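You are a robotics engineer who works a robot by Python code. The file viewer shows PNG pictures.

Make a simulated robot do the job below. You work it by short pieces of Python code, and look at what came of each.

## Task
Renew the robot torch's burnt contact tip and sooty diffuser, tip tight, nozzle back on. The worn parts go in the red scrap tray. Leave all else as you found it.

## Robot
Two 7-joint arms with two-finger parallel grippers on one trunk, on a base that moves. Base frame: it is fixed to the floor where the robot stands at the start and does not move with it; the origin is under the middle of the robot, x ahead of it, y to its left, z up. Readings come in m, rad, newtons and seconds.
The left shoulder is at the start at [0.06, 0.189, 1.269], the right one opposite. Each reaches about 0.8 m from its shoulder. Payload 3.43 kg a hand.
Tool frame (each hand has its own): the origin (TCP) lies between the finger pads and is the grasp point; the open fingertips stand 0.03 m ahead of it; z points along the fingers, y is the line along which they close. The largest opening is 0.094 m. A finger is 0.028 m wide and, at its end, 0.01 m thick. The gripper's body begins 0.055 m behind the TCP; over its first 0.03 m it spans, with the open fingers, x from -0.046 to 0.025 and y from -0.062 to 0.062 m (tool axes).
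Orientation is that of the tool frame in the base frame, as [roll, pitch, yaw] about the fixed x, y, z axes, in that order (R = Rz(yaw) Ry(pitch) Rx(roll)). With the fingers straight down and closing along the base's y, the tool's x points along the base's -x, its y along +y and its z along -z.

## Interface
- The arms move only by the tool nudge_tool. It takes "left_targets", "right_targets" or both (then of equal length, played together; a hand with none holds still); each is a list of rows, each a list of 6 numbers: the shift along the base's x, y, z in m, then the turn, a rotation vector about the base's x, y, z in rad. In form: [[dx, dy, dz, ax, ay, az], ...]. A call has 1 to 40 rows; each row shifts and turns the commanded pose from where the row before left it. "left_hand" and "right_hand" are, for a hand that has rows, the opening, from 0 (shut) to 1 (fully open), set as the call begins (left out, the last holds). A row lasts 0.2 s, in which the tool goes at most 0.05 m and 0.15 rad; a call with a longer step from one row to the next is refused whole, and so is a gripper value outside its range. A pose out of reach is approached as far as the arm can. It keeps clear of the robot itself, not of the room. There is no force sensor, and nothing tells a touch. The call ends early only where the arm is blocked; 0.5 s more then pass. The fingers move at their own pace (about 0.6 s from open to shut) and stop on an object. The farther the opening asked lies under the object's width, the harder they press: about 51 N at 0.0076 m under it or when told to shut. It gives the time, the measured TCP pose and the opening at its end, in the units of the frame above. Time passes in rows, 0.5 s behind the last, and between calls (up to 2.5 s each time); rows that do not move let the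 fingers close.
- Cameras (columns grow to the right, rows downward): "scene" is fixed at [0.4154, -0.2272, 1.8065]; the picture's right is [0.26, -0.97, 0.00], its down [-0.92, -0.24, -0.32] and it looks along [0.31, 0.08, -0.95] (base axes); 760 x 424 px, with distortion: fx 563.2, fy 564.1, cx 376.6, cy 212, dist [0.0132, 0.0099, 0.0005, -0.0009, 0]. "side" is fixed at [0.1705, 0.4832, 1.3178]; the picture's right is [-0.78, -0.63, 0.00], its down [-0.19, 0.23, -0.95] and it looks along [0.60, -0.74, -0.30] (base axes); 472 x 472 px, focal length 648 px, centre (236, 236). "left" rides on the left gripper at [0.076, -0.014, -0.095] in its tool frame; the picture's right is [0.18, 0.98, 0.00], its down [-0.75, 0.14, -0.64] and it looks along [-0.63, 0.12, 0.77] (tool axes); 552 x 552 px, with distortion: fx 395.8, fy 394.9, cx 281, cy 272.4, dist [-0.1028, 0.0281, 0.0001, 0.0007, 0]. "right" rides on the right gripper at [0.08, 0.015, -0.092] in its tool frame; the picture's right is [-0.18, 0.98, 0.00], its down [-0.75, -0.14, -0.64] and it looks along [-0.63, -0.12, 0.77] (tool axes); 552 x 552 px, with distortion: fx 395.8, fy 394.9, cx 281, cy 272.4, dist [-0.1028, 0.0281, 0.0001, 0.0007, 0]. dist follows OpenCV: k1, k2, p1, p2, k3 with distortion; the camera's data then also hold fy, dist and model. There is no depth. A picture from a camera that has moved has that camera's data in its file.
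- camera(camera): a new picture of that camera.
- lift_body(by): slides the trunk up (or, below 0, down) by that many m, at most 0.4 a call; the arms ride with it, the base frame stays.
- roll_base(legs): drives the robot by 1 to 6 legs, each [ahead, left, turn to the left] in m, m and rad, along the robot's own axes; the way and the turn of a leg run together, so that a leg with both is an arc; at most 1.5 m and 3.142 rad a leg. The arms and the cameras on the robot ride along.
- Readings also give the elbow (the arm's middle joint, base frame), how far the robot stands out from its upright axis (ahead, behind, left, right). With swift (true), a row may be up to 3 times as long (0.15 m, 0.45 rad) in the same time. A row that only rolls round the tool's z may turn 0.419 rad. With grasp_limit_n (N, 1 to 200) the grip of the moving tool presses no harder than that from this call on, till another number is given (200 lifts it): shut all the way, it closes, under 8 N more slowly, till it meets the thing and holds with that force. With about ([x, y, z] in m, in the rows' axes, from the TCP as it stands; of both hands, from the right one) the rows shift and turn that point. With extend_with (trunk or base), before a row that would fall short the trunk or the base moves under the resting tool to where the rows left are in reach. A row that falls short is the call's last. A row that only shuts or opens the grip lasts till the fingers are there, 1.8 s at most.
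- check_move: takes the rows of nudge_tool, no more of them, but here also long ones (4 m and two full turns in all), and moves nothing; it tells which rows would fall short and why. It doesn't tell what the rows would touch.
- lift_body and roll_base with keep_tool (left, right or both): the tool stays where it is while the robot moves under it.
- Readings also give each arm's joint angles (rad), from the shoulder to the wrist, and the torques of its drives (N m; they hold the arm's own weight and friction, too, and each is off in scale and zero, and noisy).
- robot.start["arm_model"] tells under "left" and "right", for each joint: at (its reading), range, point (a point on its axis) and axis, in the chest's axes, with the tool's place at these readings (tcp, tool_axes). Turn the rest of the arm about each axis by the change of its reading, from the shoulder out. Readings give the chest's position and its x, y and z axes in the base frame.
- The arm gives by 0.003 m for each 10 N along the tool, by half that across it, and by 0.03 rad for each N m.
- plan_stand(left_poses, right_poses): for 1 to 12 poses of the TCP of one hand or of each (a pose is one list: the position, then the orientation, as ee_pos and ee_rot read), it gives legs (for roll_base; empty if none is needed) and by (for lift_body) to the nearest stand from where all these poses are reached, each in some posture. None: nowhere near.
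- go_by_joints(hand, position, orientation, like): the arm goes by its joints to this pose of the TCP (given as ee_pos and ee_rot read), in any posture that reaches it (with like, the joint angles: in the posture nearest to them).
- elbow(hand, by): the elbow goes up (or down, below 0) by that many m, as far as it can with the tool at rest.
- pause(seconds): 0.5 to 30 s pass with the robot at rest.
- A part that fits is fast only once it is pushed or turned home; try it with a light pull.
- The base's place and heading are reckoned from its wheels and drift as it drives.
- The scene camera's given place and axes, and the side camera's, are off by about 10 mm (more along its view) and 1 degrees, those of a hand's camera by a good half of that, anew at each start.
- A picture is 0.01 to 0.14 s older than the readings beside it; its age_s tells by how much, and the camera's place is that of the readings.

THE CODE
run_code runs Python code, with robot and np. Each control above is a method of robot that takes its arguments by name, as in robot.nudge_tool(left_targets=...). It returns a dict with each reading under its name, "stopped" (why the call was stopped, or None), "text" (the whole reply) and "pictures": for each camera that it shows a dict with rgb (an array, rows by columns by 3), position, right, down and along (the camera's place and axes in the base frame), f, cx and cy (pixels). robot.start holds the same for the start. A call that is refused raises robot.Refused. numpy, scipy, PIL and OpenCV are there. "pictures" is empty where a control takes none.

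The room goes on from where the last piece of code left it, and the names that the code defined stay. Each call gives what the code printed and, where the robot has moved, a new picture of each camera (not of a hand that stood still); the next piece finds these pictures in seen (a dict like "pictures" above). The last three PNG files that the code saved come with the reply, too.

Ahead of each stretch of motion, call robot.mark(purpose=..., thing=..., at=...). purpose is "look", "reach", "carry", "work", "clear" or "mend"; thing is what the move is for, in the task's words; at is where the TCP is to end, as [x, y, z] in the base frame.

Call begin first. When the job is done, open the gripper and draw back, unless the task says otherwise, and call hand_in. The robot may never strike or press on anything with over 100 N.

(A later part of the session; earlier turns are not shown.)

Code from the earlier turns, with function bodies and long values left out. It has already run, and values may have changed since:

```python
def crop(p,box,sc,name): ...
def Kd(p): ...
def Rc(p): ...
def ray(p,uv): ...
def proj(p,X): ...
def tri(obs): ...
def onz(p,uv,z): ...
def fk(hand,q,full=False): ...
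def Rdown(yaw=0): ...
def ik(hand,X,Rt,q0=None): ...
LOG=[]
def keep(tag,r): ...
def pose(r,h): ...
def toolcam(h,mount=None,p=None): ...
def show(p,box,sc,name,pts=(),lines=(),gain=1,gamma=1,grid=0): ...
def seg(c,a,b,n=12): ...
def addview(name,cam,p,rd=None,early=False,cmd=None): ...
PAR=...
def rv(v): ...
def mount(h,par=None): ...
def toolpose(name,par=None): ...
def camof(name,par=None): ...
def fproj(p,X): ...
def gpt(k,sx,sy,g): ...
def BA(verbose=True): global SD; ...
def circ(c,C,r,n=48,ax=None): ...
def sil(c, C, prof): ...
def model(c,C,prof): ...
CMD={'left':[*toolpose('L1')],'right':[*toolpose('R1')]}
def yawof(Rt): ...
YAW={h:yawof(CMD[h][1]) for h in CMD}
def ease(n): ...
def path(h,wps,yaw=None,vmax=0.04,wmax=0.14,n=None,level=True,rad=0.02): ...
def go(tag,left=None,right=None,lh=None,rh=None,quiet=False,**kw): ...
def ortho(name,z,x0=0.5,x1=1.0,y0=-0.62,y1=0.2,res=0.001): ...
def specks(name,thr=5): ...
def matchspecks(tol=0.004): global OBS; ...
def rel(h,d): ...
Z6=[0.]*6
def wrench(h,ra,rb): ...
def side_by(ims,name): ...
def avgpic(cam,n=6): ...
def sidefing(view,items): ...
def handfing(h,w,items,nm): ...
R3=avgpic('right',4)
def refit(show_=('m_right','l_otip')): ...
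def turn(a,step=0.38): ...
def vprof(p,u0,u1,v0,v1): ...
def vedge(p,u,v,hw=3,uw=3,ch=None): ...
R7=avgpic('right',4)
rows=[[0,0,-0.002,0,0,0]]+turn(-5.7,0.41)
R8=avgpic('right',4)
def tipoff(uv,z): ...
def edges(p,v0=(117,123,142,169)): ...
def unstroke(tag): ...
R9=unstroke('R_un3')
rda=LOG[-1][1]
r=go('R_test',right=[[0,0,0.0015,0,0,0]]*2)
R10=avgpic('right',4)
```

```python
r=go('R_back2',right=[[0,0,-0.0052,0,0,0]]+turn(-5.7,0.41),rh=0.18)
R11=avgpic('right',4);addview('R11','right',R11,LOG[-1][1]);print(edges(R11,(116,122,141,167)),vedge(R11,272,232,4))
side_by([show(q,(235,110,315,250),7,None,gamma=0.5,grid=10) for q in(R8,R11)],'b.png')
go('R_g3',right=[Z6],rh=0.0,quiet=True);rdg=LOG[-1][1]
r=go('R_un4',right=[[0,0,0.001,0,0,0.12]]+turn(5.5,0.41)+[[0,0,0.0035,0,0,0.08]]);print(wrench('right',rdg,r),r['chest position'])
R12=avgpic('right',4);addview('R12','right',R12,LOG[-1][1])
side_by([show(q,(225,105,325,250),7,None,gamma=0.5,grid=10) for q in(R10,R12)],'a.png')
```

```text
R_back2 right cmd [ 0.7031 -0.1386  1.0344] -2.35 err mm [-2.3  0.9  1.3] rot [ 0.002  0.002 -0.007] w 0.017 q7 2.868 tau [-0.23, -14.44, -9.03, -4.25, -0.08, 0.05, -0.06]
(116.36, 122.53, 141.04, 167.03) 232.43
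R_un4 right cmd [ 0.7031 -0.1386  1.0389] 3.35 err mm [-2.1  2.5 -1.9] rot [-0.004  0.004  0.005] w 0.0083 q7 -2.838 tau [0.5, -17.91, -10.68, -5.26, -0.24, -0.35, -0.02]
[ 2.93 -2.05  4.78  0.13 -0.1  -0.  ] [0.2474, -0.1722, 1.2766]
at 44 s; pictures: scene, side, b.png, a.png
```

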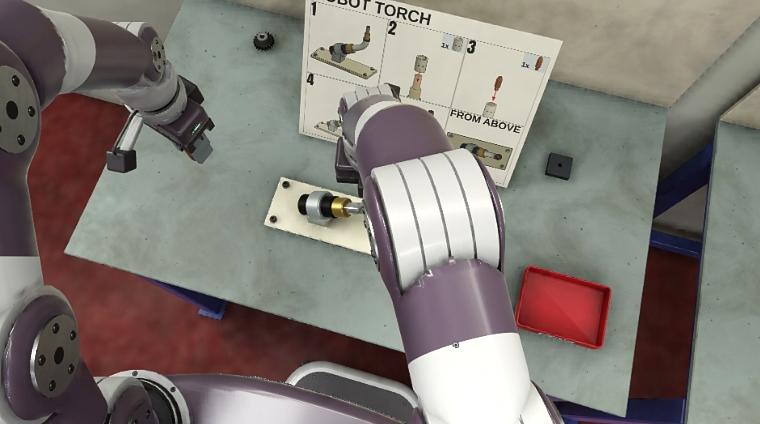

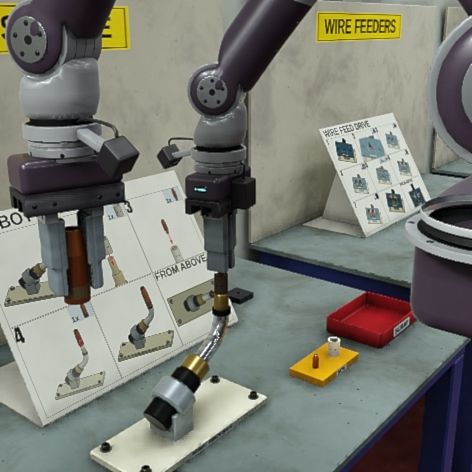

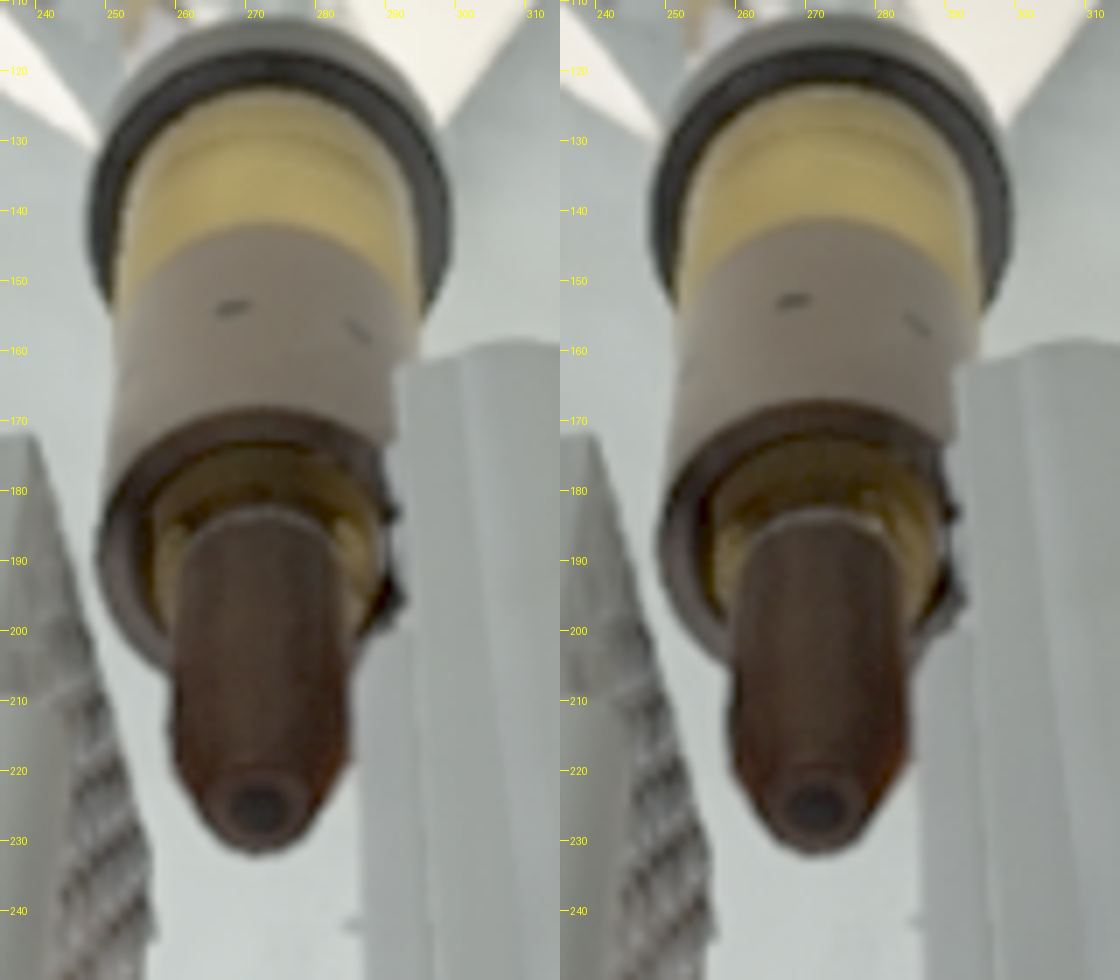

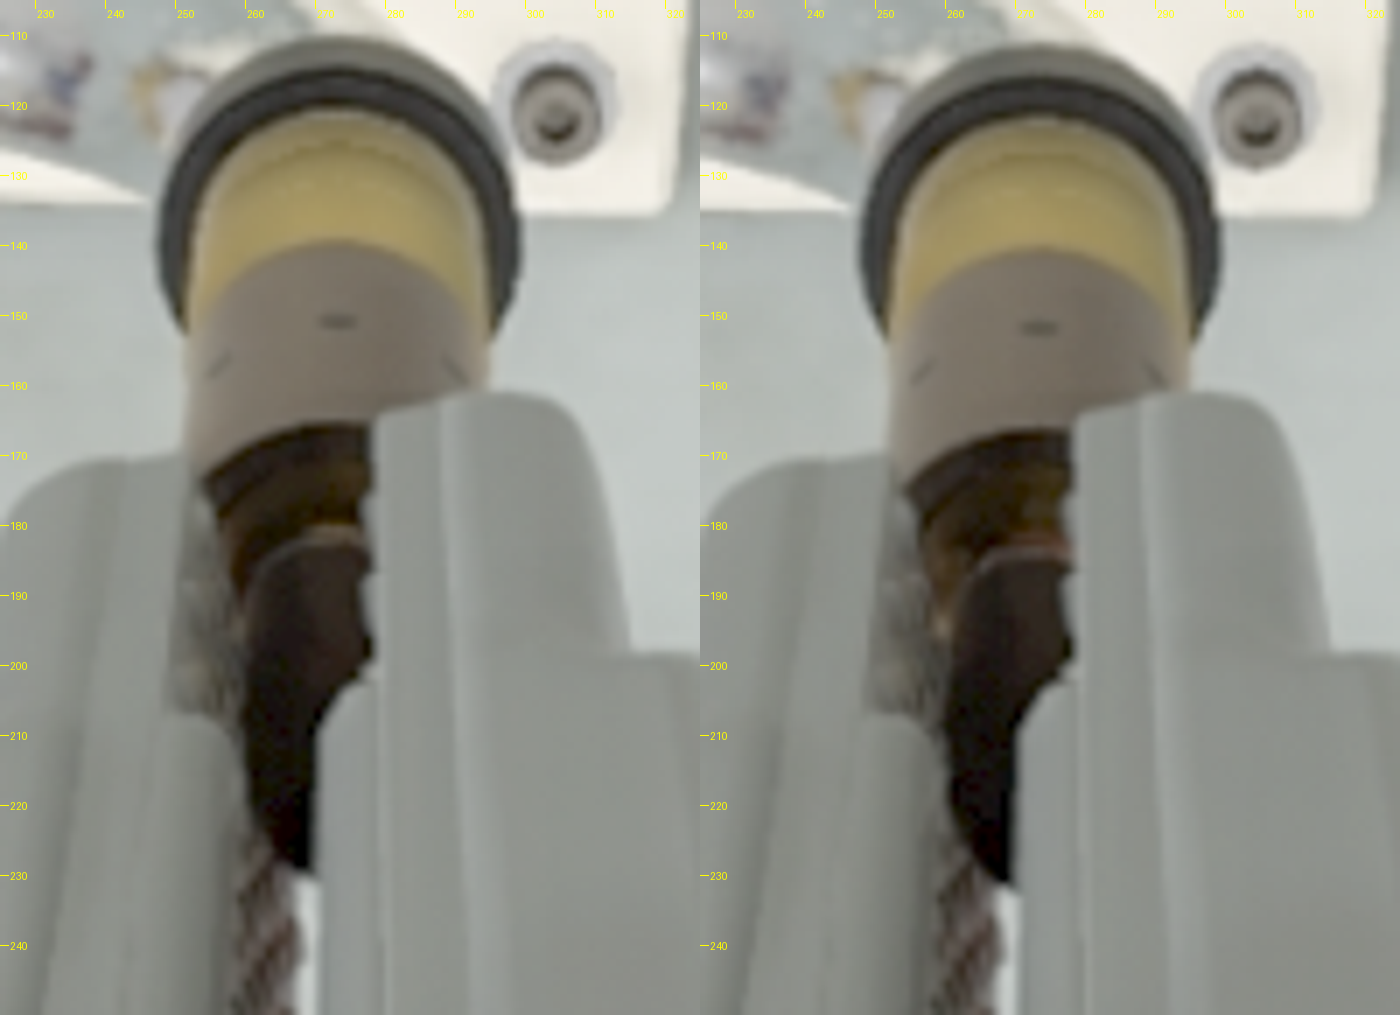

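```python
print(edges(R12,(116,122,140,166)))
def stroke(i,zgrip):
    r=go('R_back%d'%i,right=[[0,0,zgrip-CMD['right'][0][2],0,0,0]]+turn(-5.7,0.41),rh=0.18)
    pa=avgpic('right',3)
    go('R_g%d'%i,right=[Z6],rh=0.0,quiet=True);rdg=LOG[-1][1]
    r=go('R_un%d'%i,right=[[0,0,0,0,0,0.12]]+turn(5.4,0.41)+[[0,0,0.0025,0,0,0.12],[0,0,0.0025,0,0,0.06]]);print(wrench('right',rdg,r),r['chest position'])
    return pa,avgpic('right',3)
R13,R14=stroke(4,1.0353)
side_by([show(q,(235,105,315,250),6,None,gamma=0.5,grid=10) for q in(R13,R12,R14)],'a.png')
```

```text
(115.71, 121.87, 140.4, 166.17)
R_back4 right cmd [ 0.7031 -0.1386  1.0353] -2.35 err mm [-4.4  1.3  0.2] rot [-0.001 -0.001 -0.004] w 0.0174 q7 2.873 tau [-0.51, -14.76, -8.94, -4.19, -0.13, 0.05, -0.06]
R_un4 right cmd [ 0.7031 -0.1386  1.0403] 3.35 err mm [-1.2  2.3 -2.4] rot [-0.002  0.003  0.001] w 0.0083 q7 -2.831 tau [-0.55, -17.86, -10.07, -3.89, 0.02, 0.58, -0.04]
[-3.04 -1.52  7.46  0.2  -0.13  0.04] [0.2481, -0.1701, 1.2771]
at 53 s; pictures: scene, side, a.png
```

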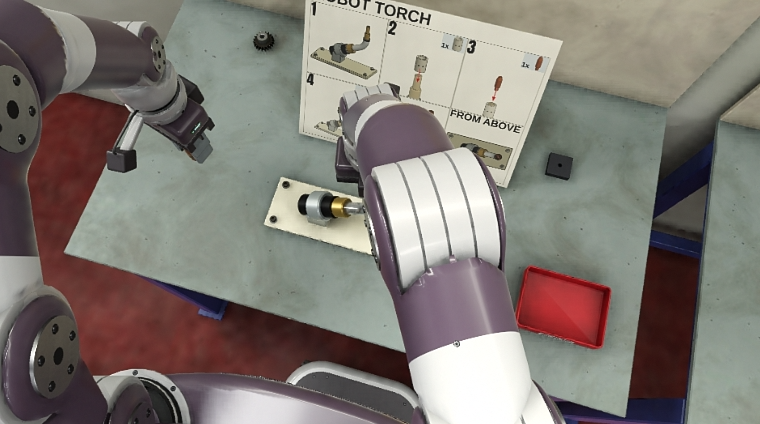

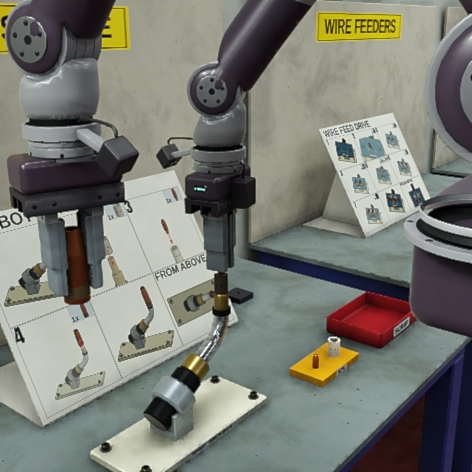

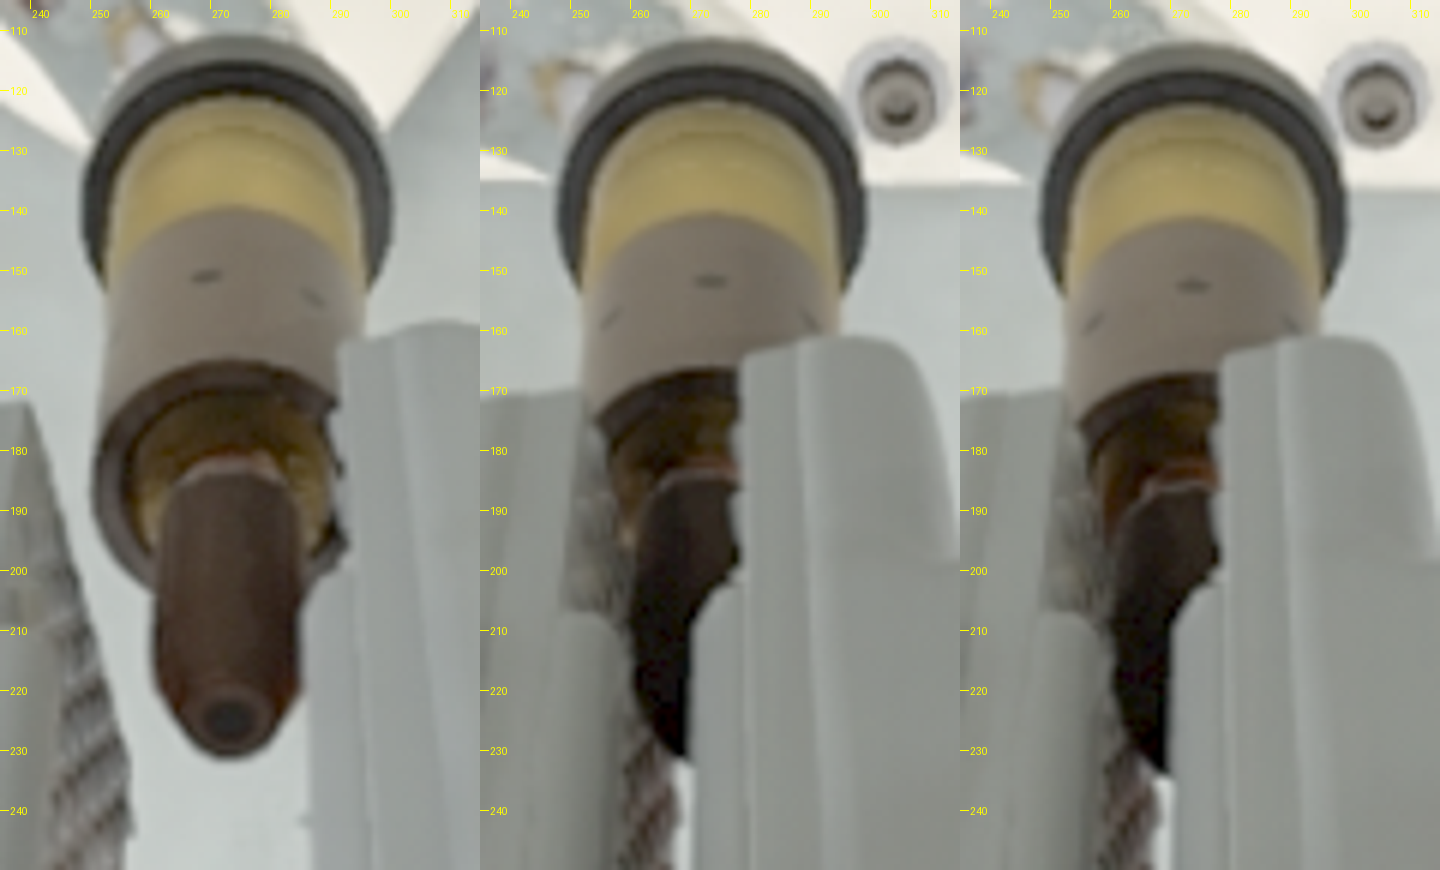

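```python
R15,R16=stroke(5,1.0362)
side_by([show(q,(235,105,315,250),6,None,gamma=0.5,grid=10) for q in(R15,R14,R16)],'a.png')
```

```text
R_back5 right cmd [ 0.7031 -0.1386  1.0362] -2.35 err mm [-2.2  0.3 -0.7] rot [-0.001  0.    -0.006] w 0.0171 q7 2.871 tau [-0.37, -15.43, -8.73, -3.61, -0.11, -0.08, -0.04]
R_un5 right cmd [ 0.7031 -0.1386  1.0412] 3.35 err mm [-2.7  0.8  1.9] rot [-0.006 -0.002  0.003] w 0.0083 q7 -2.829 tau [-0.17, -14.41, -9.19, -4.35, 0.03, 0.09, -0.02]
[-2.52  1.97  0.21  0.01  0.26 -0.02] [0.2471, -0.172, 1.2774]
at 62 s; pictures: scene, right, side, a.png
```

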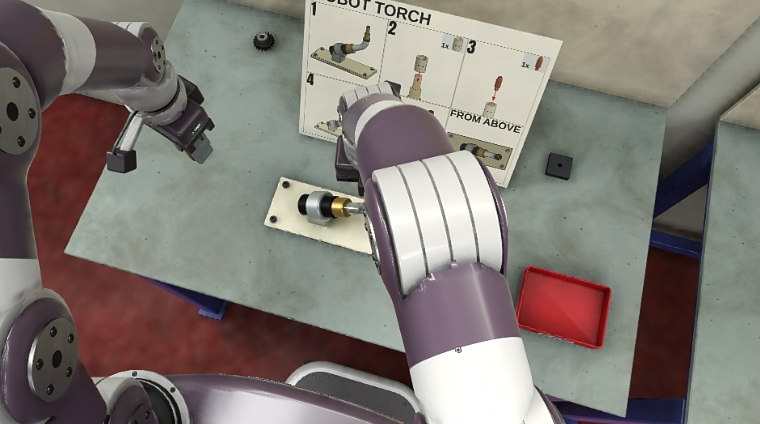

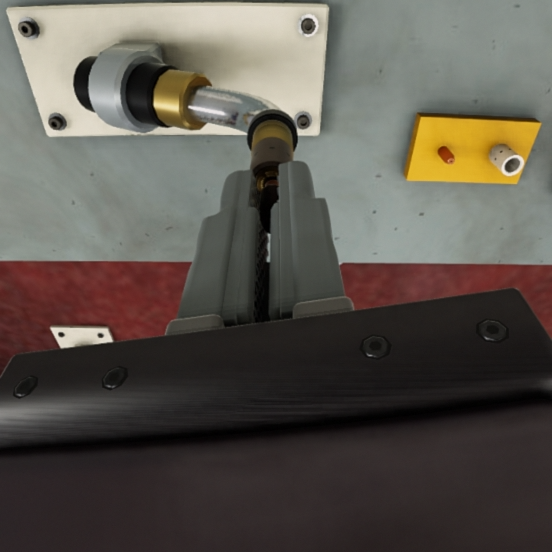

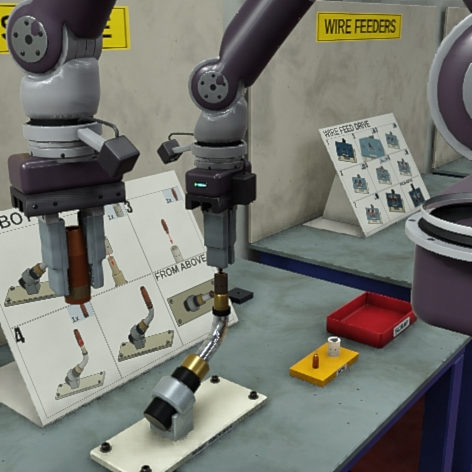

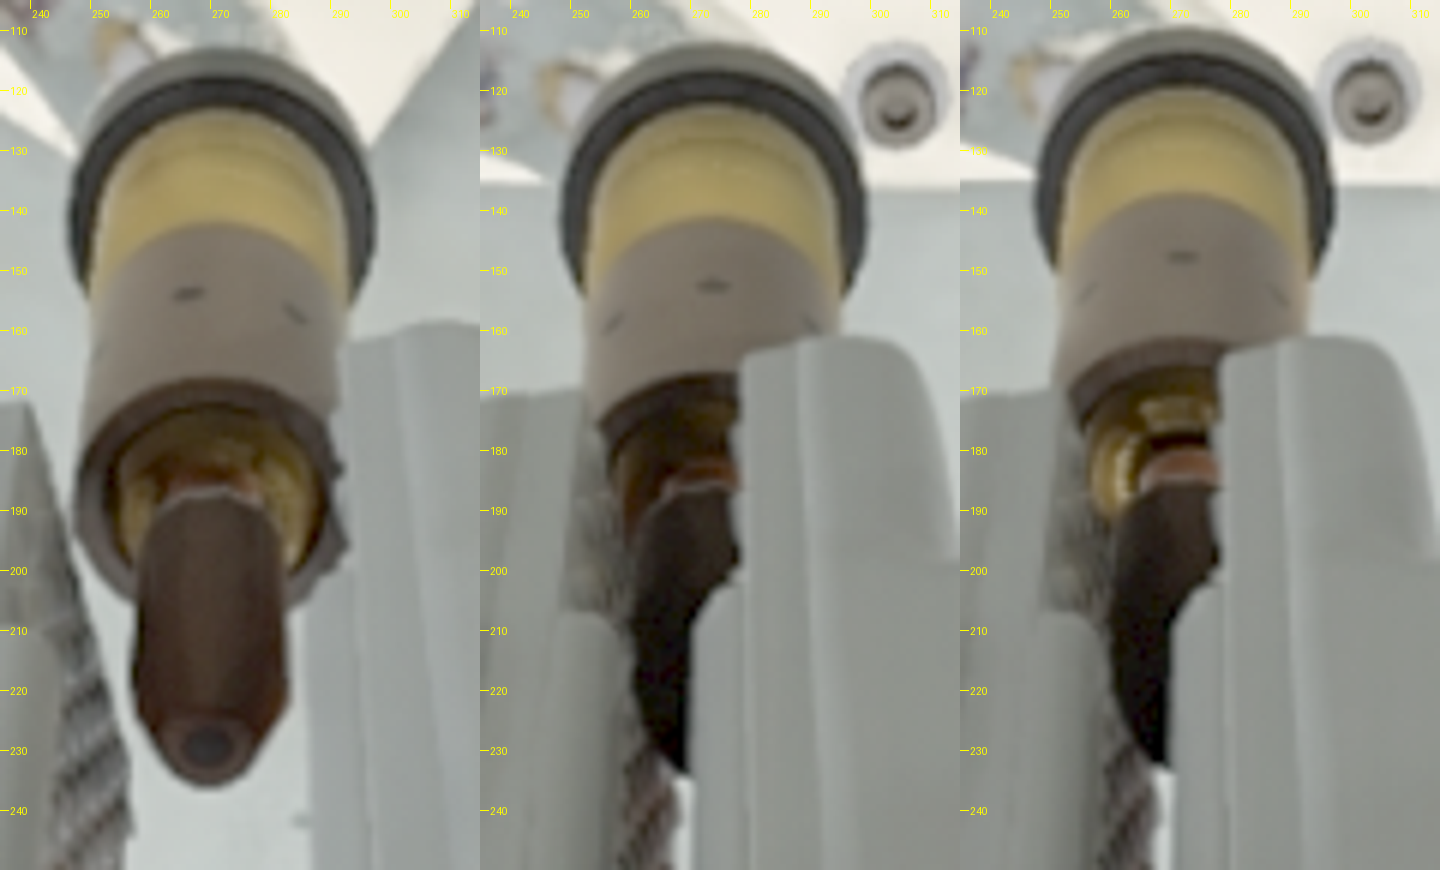

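```python
addview('R16','right',R16,LOG[-1][1])
refit(('m_right','l_otip','l_tip_top','l_dif_top','ztab','l_y_fl','l_y_nr'))
csc,csd,cR1=camof('sc'),camof('sd'),camof('R1')
for n,o in dict(nl=[(csc,(250+793/3,160+494/3)),(csd,(270+772/7,280+374/7))],fl=[(csc,(250+836/3,160+318/3)),(csd,(270+398/7,280+262/7)),(cR1,(305,93))],fr=[(csc,(250+1084/3,160+384/3)),(csd,(270+680/7,280+82/7)),(cR1,(191,115))],floor_fr=[(csc,(250+1060/3,160+402/3)),(csd,(270+684/7,280+172/7))]).items(): print(n,tri(o))
rows=path('right',[rel('right',[0,0,0.04]),[0.657,-0.485,0.96],[0.657,-0.485,0.848]],yaw=2.28,level=False,rad=0.04,vmax=0.042)
print(len(rows),np.round(rows,3)[:6],robot.check_move(right_targets=rows)['text'])
```

```text
{'sc': 0.46, 'sd': 0.34, 'R0': 0.36, 'L0': 0.48, 'L1': 0.37, 'R1': 0.52, 'L2': 0.19, 'R2': 0.6, 'R3': 0.41, 'R4': 0.37, 'R7': 0.42, 'R8': 0.45, 'R_un3': 0.38, 'R10': 0.24, 'R11': 0.61, 'R12': 0.33, 'R16': 0.34, 'L3': 0.22, 'Ld': 0.42, 'R6': 0.48, 'L6': 0.31, 'L4': 0.66, 'L5': 0.38, 'gleft': 0.64, 'gright': 0.72, 'sfR2': 1.18, 'sfL2': 0.5, 'hf1': 0.43, 'hf2': 0.26}
m_right [-0.0067 -0.0009 -0.0117 -0.008  -0.003   0.0033] [0.0003 0.0002 0.0006 0.0007 0.0009 0.0011]
l_otip [ 0.7004 -0.1364  1.0216] [0.0002 0.0003 0.0006]
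l_tip_top [ 0.6403 -0.2879  0.833 ] [0.0004 0.0007 0.0012]
l_dif_top [ 0.6399 -0.3426  0.8367] [0.0005 0.0009 0.0013]
ztab [0.7996] [0.0008]
l_y_fl [ 0.6704 -0.2616  0.81  ] [0.0006 0.0008 0.0016]
l_y_nr [ 0.6098 -0.3713  0.8111] [0.0007 0.0012 0.0017]
nl (array([ 0.5954, -0.4181,  0.832 ]), [0.0018, 0.0018])
fl (array([ 0.7033, -0.4233,  0.828 ]), [0.0003, 0.0002, 0.0004])
fr (array([ 0.7034, -0.57  ,  0.8284]), [0.001, 0.0001, 0.0009])
floor_fr (array([ 0.6977, -0.5667,  0.8038]), [0.001, 0.001])
15 [[ 0.     0.     0.01   0.     0.    -0.022]
 [-0.001 -0.004  0.019 -0.     0.    -0.045]
 [-0.004 -0.03  -0.002 -0.     0.    -0.067]
 [-0.005 -0.039 -0.013  0.     0.    -0.089]
 [-0.005 -0.039 -0.014  0.     0.    -0.089]
 [-0.005 -0.039 -0.014 -0.     0.    -0.089]] every row is in reach
at 62 s; pictures: scene, side
```

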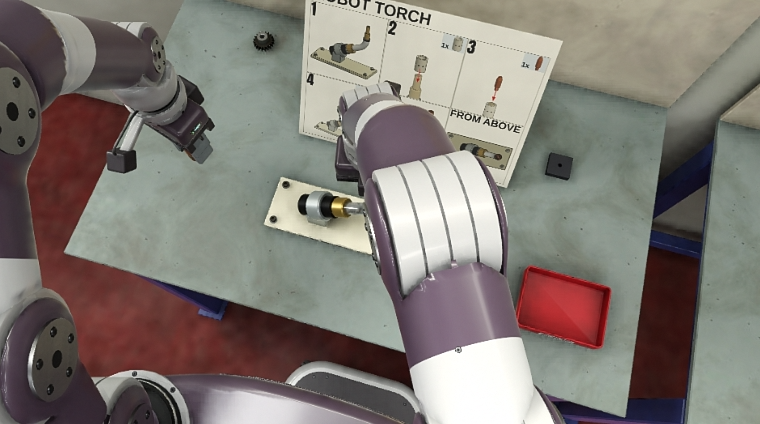

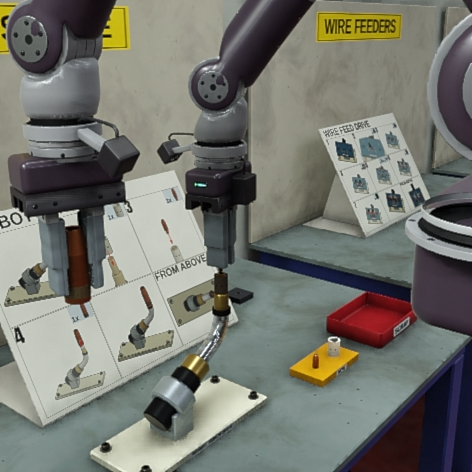

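```python
def after(h,pre,fn):
    sv=(CMD[h][0].copy(),CMD[h][1].copy(),YAW[h])
    for q in pre: CMD[h][0]=CMD[h][0]+q[:3];CMD[h][1]=rv(q[3:])@CMD[h][1];YAW[h]+=q[5]
    rows=fn();CMD[h][0],CMD[h][1],YAW[h]=sv
    return [list(q) for q in pre]+rows
robot.mark(purpose='carry',thing='burnt contact tip',at=[0.652,-0.515,0.85])
rows=after('right',[[0,0,0.004,0,0,0],[0,0,0.008,0,0,0]],lambda:path('right',[rel('right',[0,0,0.03]),[0.654,-0.515,0.96],[0.654,-0.515,0.85]],yaw=2.28,level=False,rad=0.04,vmax=0.042))
r=go('R_tray1',right=rows)
R17=avgpic('right',3);addview('R17','right',R17,LOG[-1][1]);sd17=avgpic('side')
side_by([show(R17,(235,130,315,250),7,None,gamma=0.6,grid=10),show(sd17,(330,260,420,350),9,None,gamma=0.7,grid=10)],'a.png')
```

```text
R_tray1 right cmd [ 0.654 -0.515  0.85 ] 2.28 err mm [-3.3  3.   0.9] rot [-0.001  0.006  0.003] w 0.0083 q7 -2.681 tau [-0.58, -14.96, -6.84, -1.62, -0.03, -0.05, 0.03]
at 67 s; pictures: scene, right, side, a.png
```

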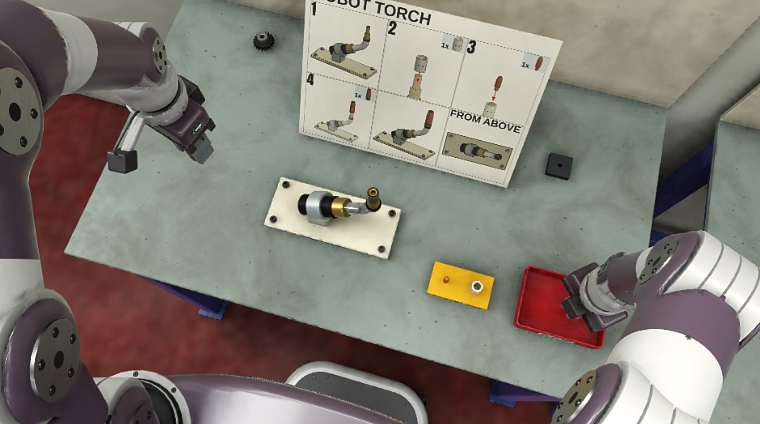

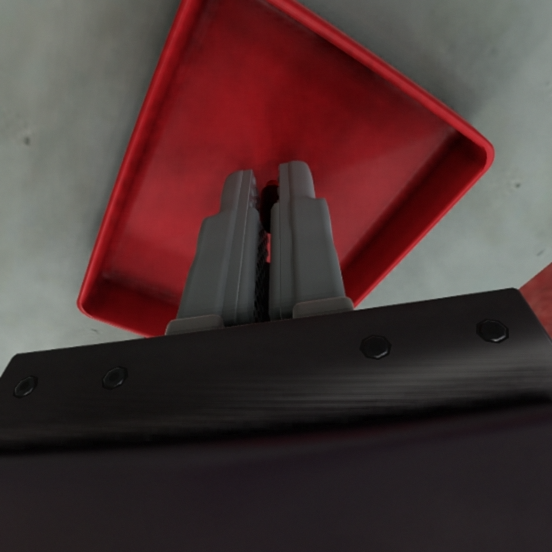

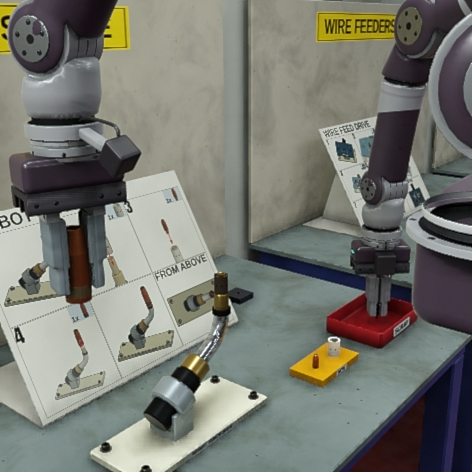

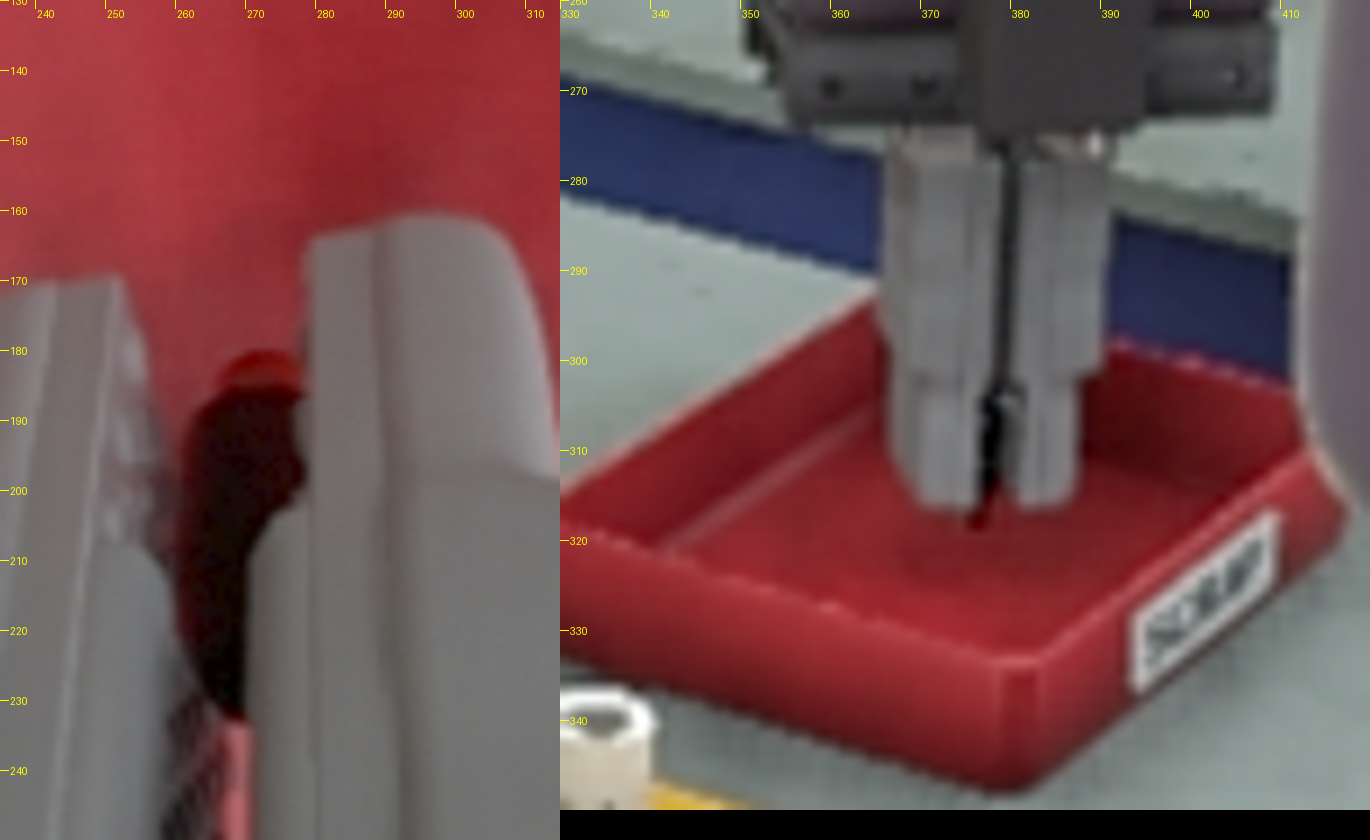

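```python
go('R_tray1b',right=[[0,0,-0.004,0,0,0],[0,0,-0.002,0,0,0]])
robot.mark(purpose='clear',thing='burnt contact tip',at=[0.652,-0.515,0.845])
go('R_rel1',right=[Z6],rh=0.38)
robot.mark(purpose='reach',thing='sooty diffuser',at=[0.7004,-0.1364,1.009])
AX=np.array([0.7031,-0.1380])
rows=path('right',[rel('right',[0,0,0.10]),[0.69,-0.22,1.06],[*AX,1.065],[*AX,1.0085]],level=False,rad=0.04,vmax=0.042)
Xs=CMD['right'][0]+np.cumsum(np.array(rows)[:,:3],0);print(Xs)
```

```text
R_tray1b right cmd [ 0.654 -0.515  0.844] 2.28 err mm [-2.6  3.  -0.7] rot [-0.     0.005  0.003] w 0.0083 q7 -2.684 tau [0.31, -14.09, -6.87, -1.91, -0.1, -0.06, 0.02]
R_rel1 right cmd [ 0.654 -0.515  0.844] 2.28 err mm [-4.5  3.9 -0.2] rot [ 0.003 -0.002 -0.001] w 0.0354 q7 -2.716 tau [-0.3, -14.42, -6.83, -1.66, -0.01, 0.02, -0.04]
[[ 0.654  -0.515   0.8543]
 [ 0.654  -0.515   0.8749]
 [ 0.654  -0.5149  0.9058]
 [ 0.6557 -0.5009  0.9434]
 [ 0.66   -0.4657  0.9634]
 [ 0.6647 -0.4276  0.9784]
 [ 0.6693 -0.3895  0.9933]
 [ 0.674  -0.3515  1.0083]
 [ 0.6786 -0.3134  1.0233]
 [ 0.6833 -0.2753  1.0383]
 [ 0.688  -0.2369  1.0524]
 [ 0.6937 -0.1971  1.0608]
 [ 0.7001 -0.1567  1.061 ]
 [ 0.7031 -0.1383  1.0394]
 [ 0.7031 -0.138   1.0188]
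 [ 0.7031 -0.138   1.0085]]
at 68 s; pictures: scene, right, side
```

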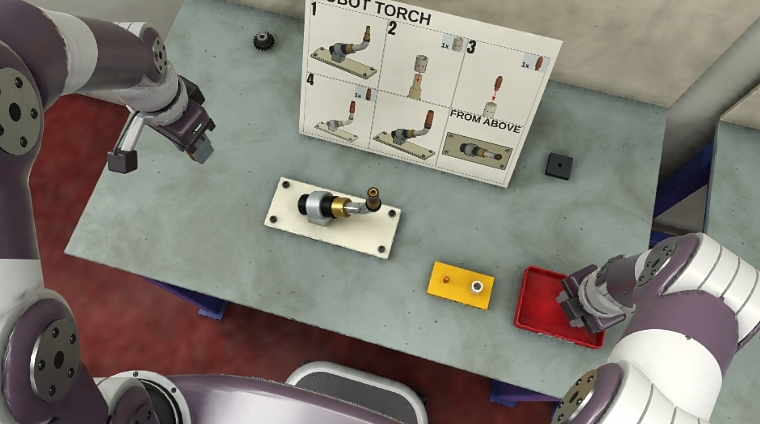

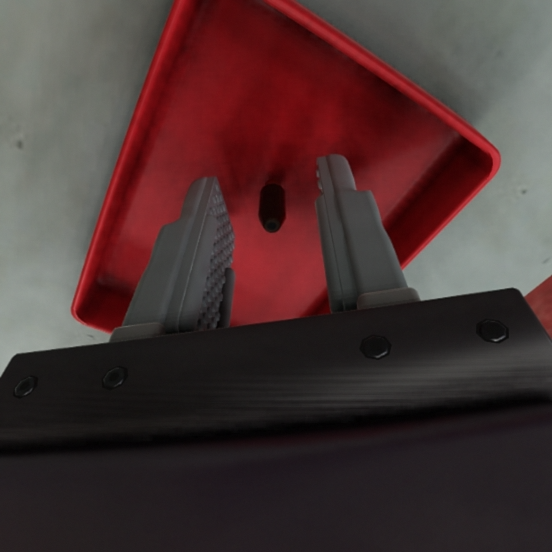

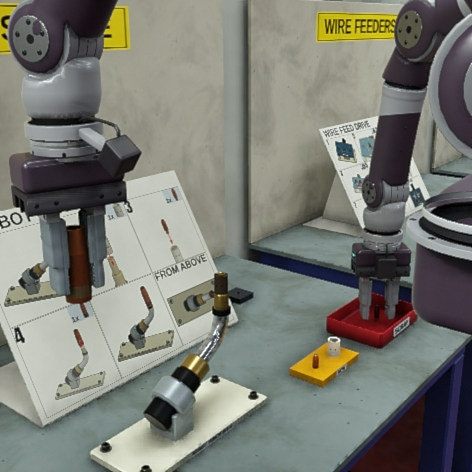

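```python
addview('R18','right',seen['right'],LOG[-1][1])
r1=path('right',[rel('right',[0,0,0.10]),[0.69,-0.21,1.06],[*AX,1.055]],level=False,rad=0.04,vmax=0.045)
rows=after('right',r1,lambda:path('right',[[*AX,1.0085]],level=False,vmax=0.018))
r=go('R_dif',right=rows)
R19=avgpic('right',4);addview('R19','right',R19,LOG[-1][1]);sd19=avgpic('side')
T=PAR['l_otip']
DP=[(-0.0235,0.0093),(-0.0235,0.0069),(-0.051,0.0093)]
side_by([show(R19,(215,130,335,270),7,None,gamma=0.6,grid=10,lines=model(camof('R19'),T,DP)),show(sd19,(190,235,255,325),10,None,gamma=0.7,grid=10)],'a.png')
```

```text
R_dif right cmd [ 0.7031 -0.138   1.0085] 2.28 err mm [-1.9  1.4  0.6] rot [-0.002  0.003 -0.   ] w 0.0354 q7 -1.761 tau [-0.37, -14.75, -9.09, -4.11, -0.05, 0.06, 0.01]
at 73 s; pictures: scene, right, side, a.png
```

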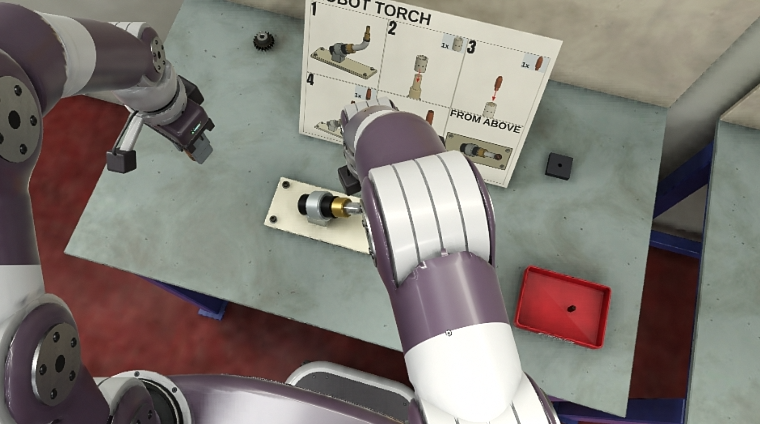

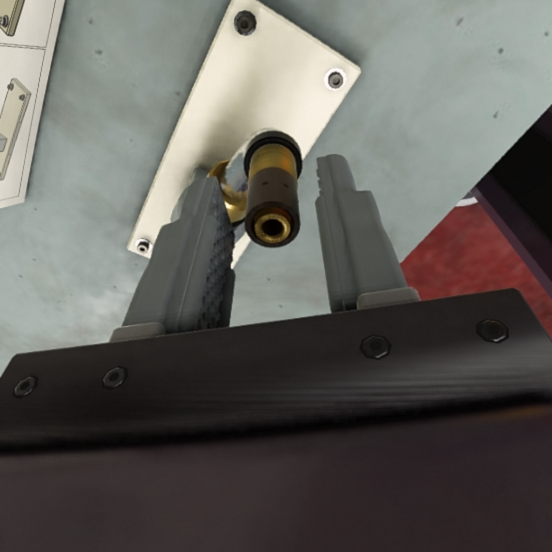

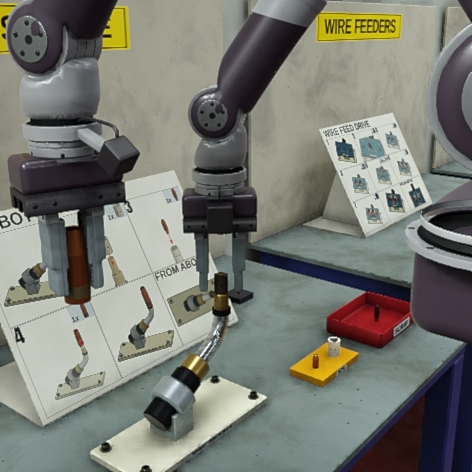

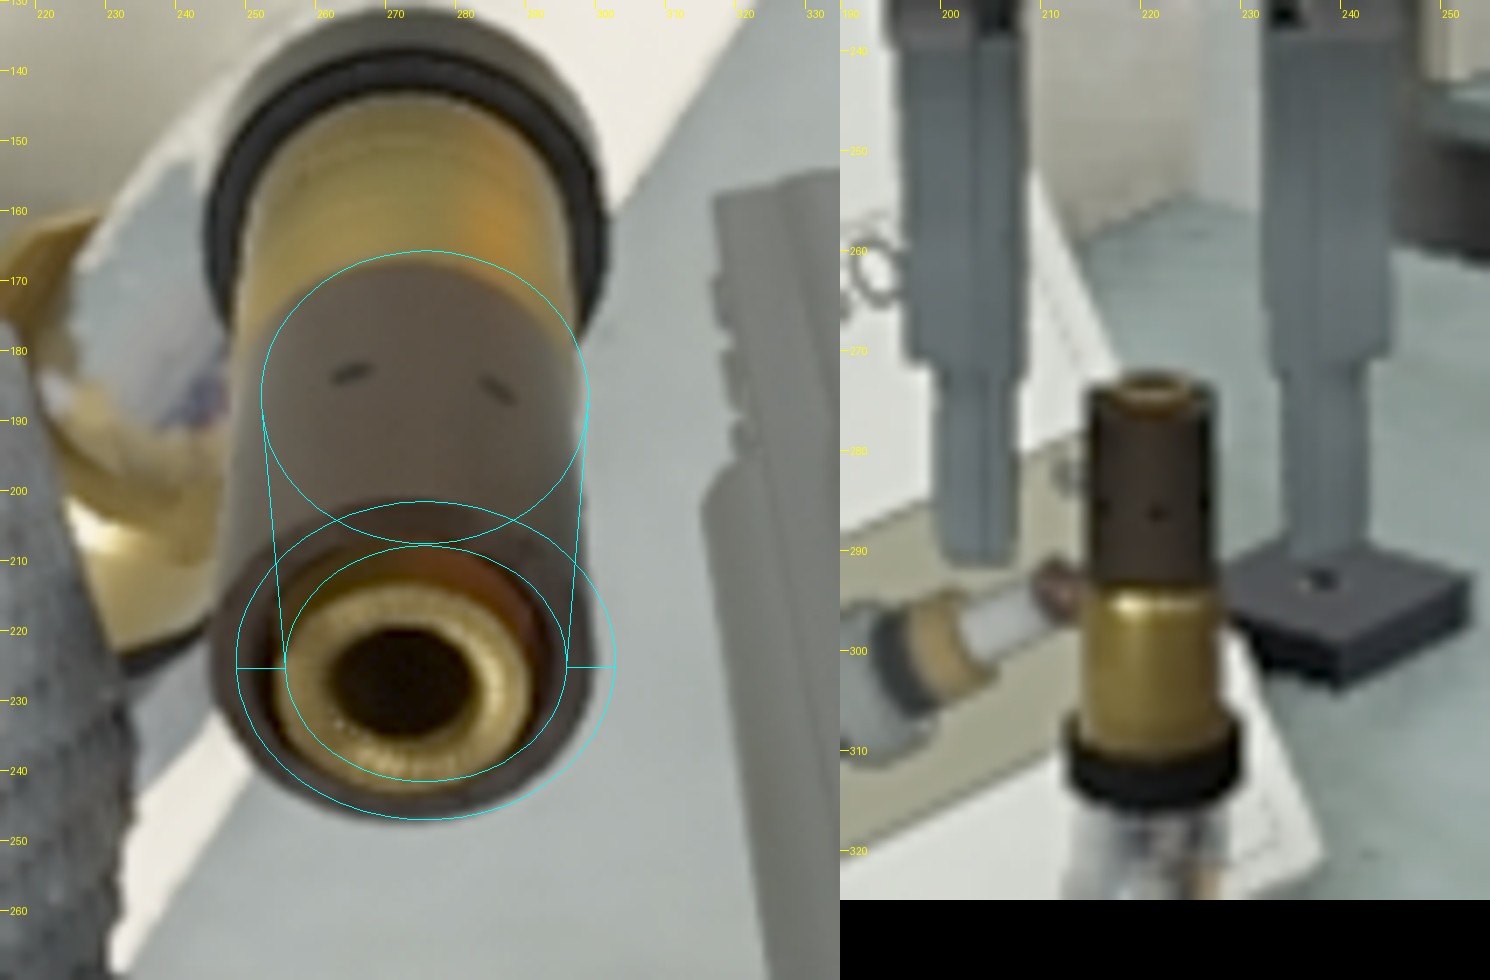

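```python
tc=toolcam('right',mount('right'));print(fproj(tc,np.array([[0,0,z] for z in(0.0,0.01,0.02,0.03,0.04,0.05,0.06)])))
go('R_gd',right=[Z6],rh=0.0,grasp_limit_n=25);rdg=LOG[-1][1]
R20=avgpic('right',3);addview('R20','right',R20,rdg)
robot.mark(purpose='work',thing='sooty diffuser',at=[0.7004,-0.1364,1.05])
r=go('R_pd',right=[[0,0,0.002,0,0,0],[0,0,0.003,0,0,0]]);print(wrench('right',rdg,r))
R21=avgpic('right',3);addview('R21','right',R21,LOG[-1][1])
side_by([show(q,(225,120,325,260),7,None,gamma=0.6,grid=10) for q in(R20,R21)],'a.png')
```

```text
[[272.6919 247.0499]
 [272.9108 229.6558]
 [273.1093 214.1792]
 [273.29   200.3318]
 [273.455  187.8782]
 [273.606  176.6242]
 [273.7447 166.4092]]
R_gd right cmd [ 0.7031 -0.138   1.0085] 2.28 err mm [-3.1  1.3 -0.2] rot [-0.006  0.002 -0.001] w 0.0181 q7 -1.752 tau [-0.95, -15.17, -9.38, -4.77, 0.01, -0.17, -0.01]
R_pd right cmd [ 0.7031 -0.138   1.0135] 2.28 err mm [-3.5  0.8  0.4] rot [-0.006  0.002 -0.   ] w 0.0181 q7 -1.756 tau [0.16, -15.6, -9.47, -4.48, -0.12, -0.13, -0.01]
[-0.19 -2.75  1.03  0.33 -0.12 -0.  ]
at 75 s; pictures: scene, right, side, a.png
```

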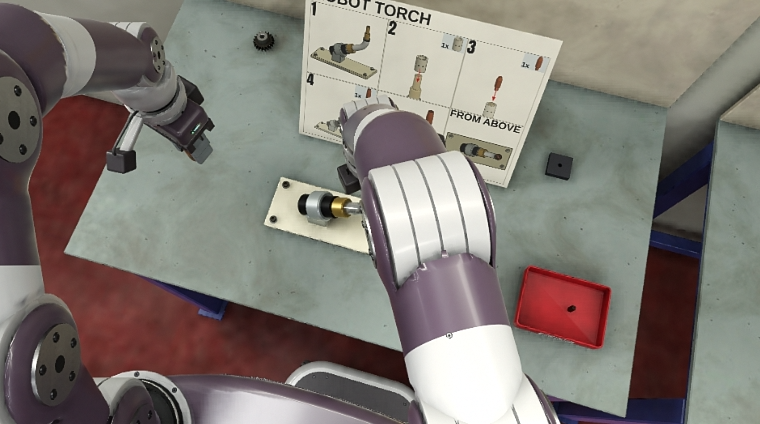

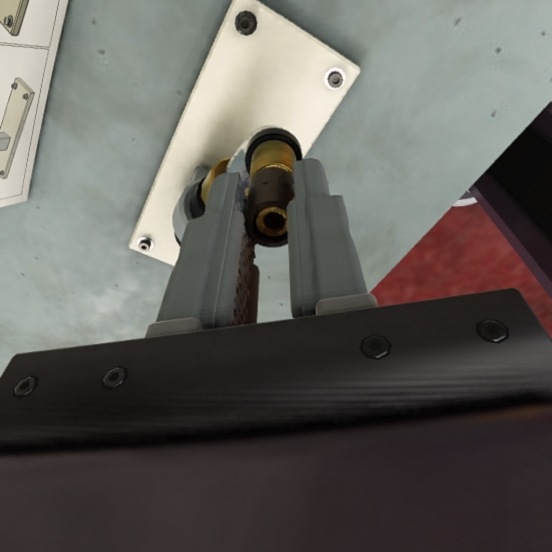

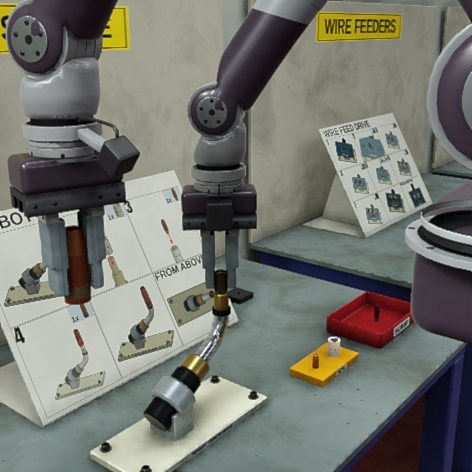

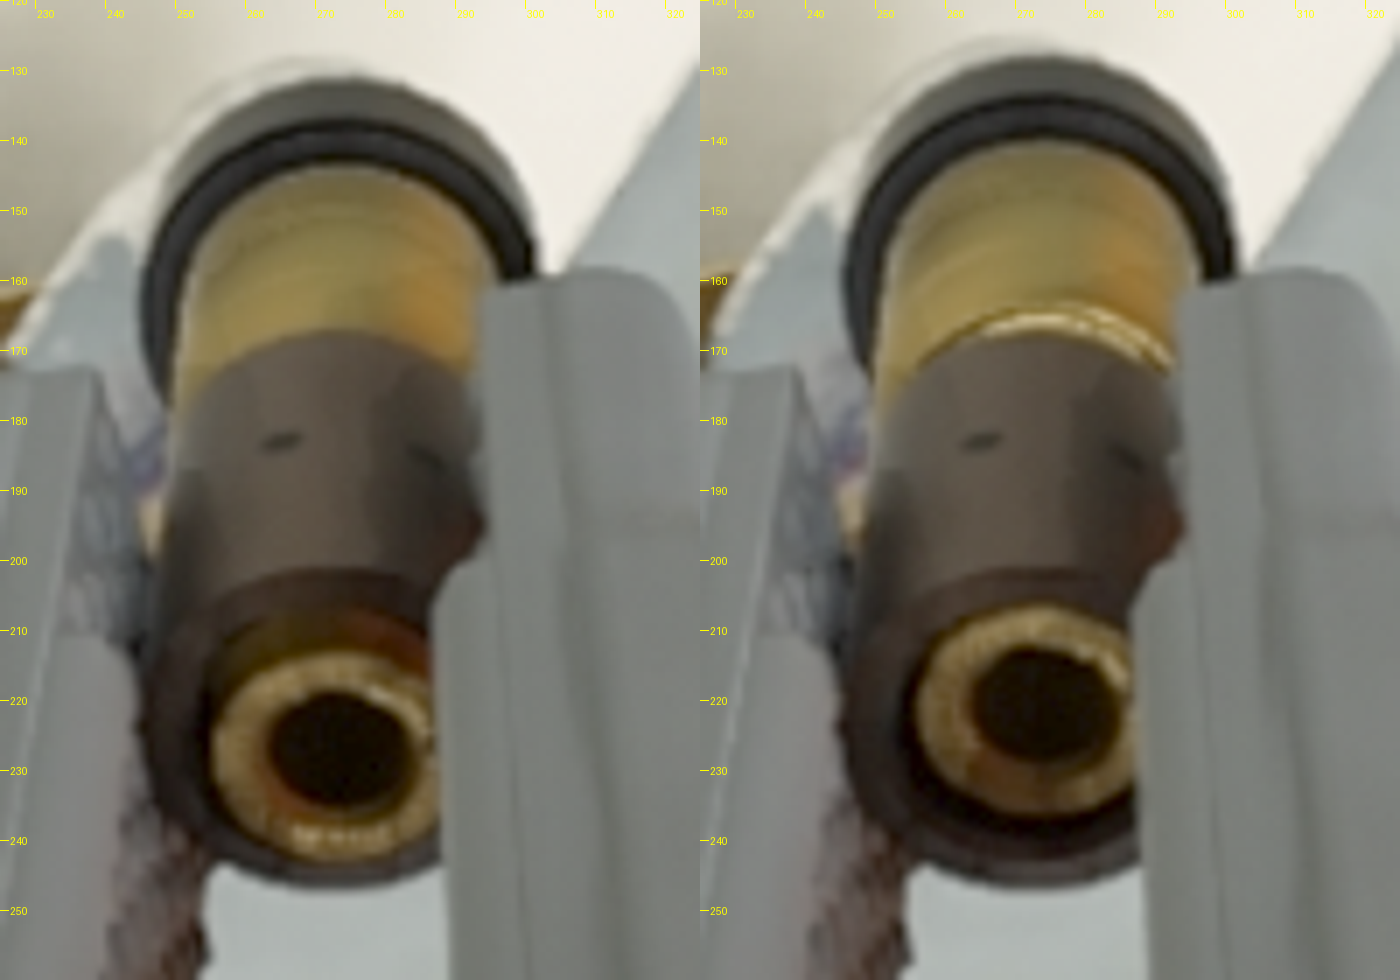

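```python
go('R_pd2',right=path('right',[rel('right',[0,0,0.028])],level=False,vmax=0.01))
R22=avgpic('right',3);addview('R22','right',R22,LOG[-1][1]);sd22=avgpic('side')
robot.mark(purpose='carry',thing='sooty diffuser',at=[0.651,-0.464,0.843])
r1=path('right',[rel('right',[0,0,0.025]),[0.654,-0.466,0.96],[0.654,-0.466,0.87]],level=False,rad=0.04,vmax=0.045)
rows=after('right',r1,lambda:path('right',[[0.654,-0.466,0.8435]],level=False,vmax=0.014))
r=go('R_tray2',right=rows)
R23=avgpic('right',3);addview('R23','right',R23,LOG[-1][1]);sd23=avgpic('side')
side_by([show(R22,(225,100,325,260),6,None,gamma=0.6,grid=10),show(sd22,(190,235,255,325),10,None,gamma=0.7,grid=10)],'a.png')
side_by([show(R23,(225,120,325,260),6,None,gamma=0.6,grid=10),show(sd23,(320,270,410,360),9,None,gamma=0.7,grid=10)],'b.png')
```

```text
R_pd2 right cmd [ 0.7031 -0.138   1.0415] 2.28 err mm [-2.8  3.   2. ] rot [-0.006  0.002 -0.001] w 0.0181 q7 -1.752 tau [-0.46, -14.81, -9.07, -4.33, -0.06, 0.12, 0.04]
R_tray2 right cmd [ 0.654  -0.466   0.8435] 2.28 err mm [-1.2  3.6  1.1] rot [-0.004  0.001 -0.   ] w 0.0181 q7 -2.531 tau [-0.26, -14.02, -6.75, -1.6, 0.05, 0.05, -0.08]
at 80 s; pictures: scene, right, side, a.png, b.png
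```

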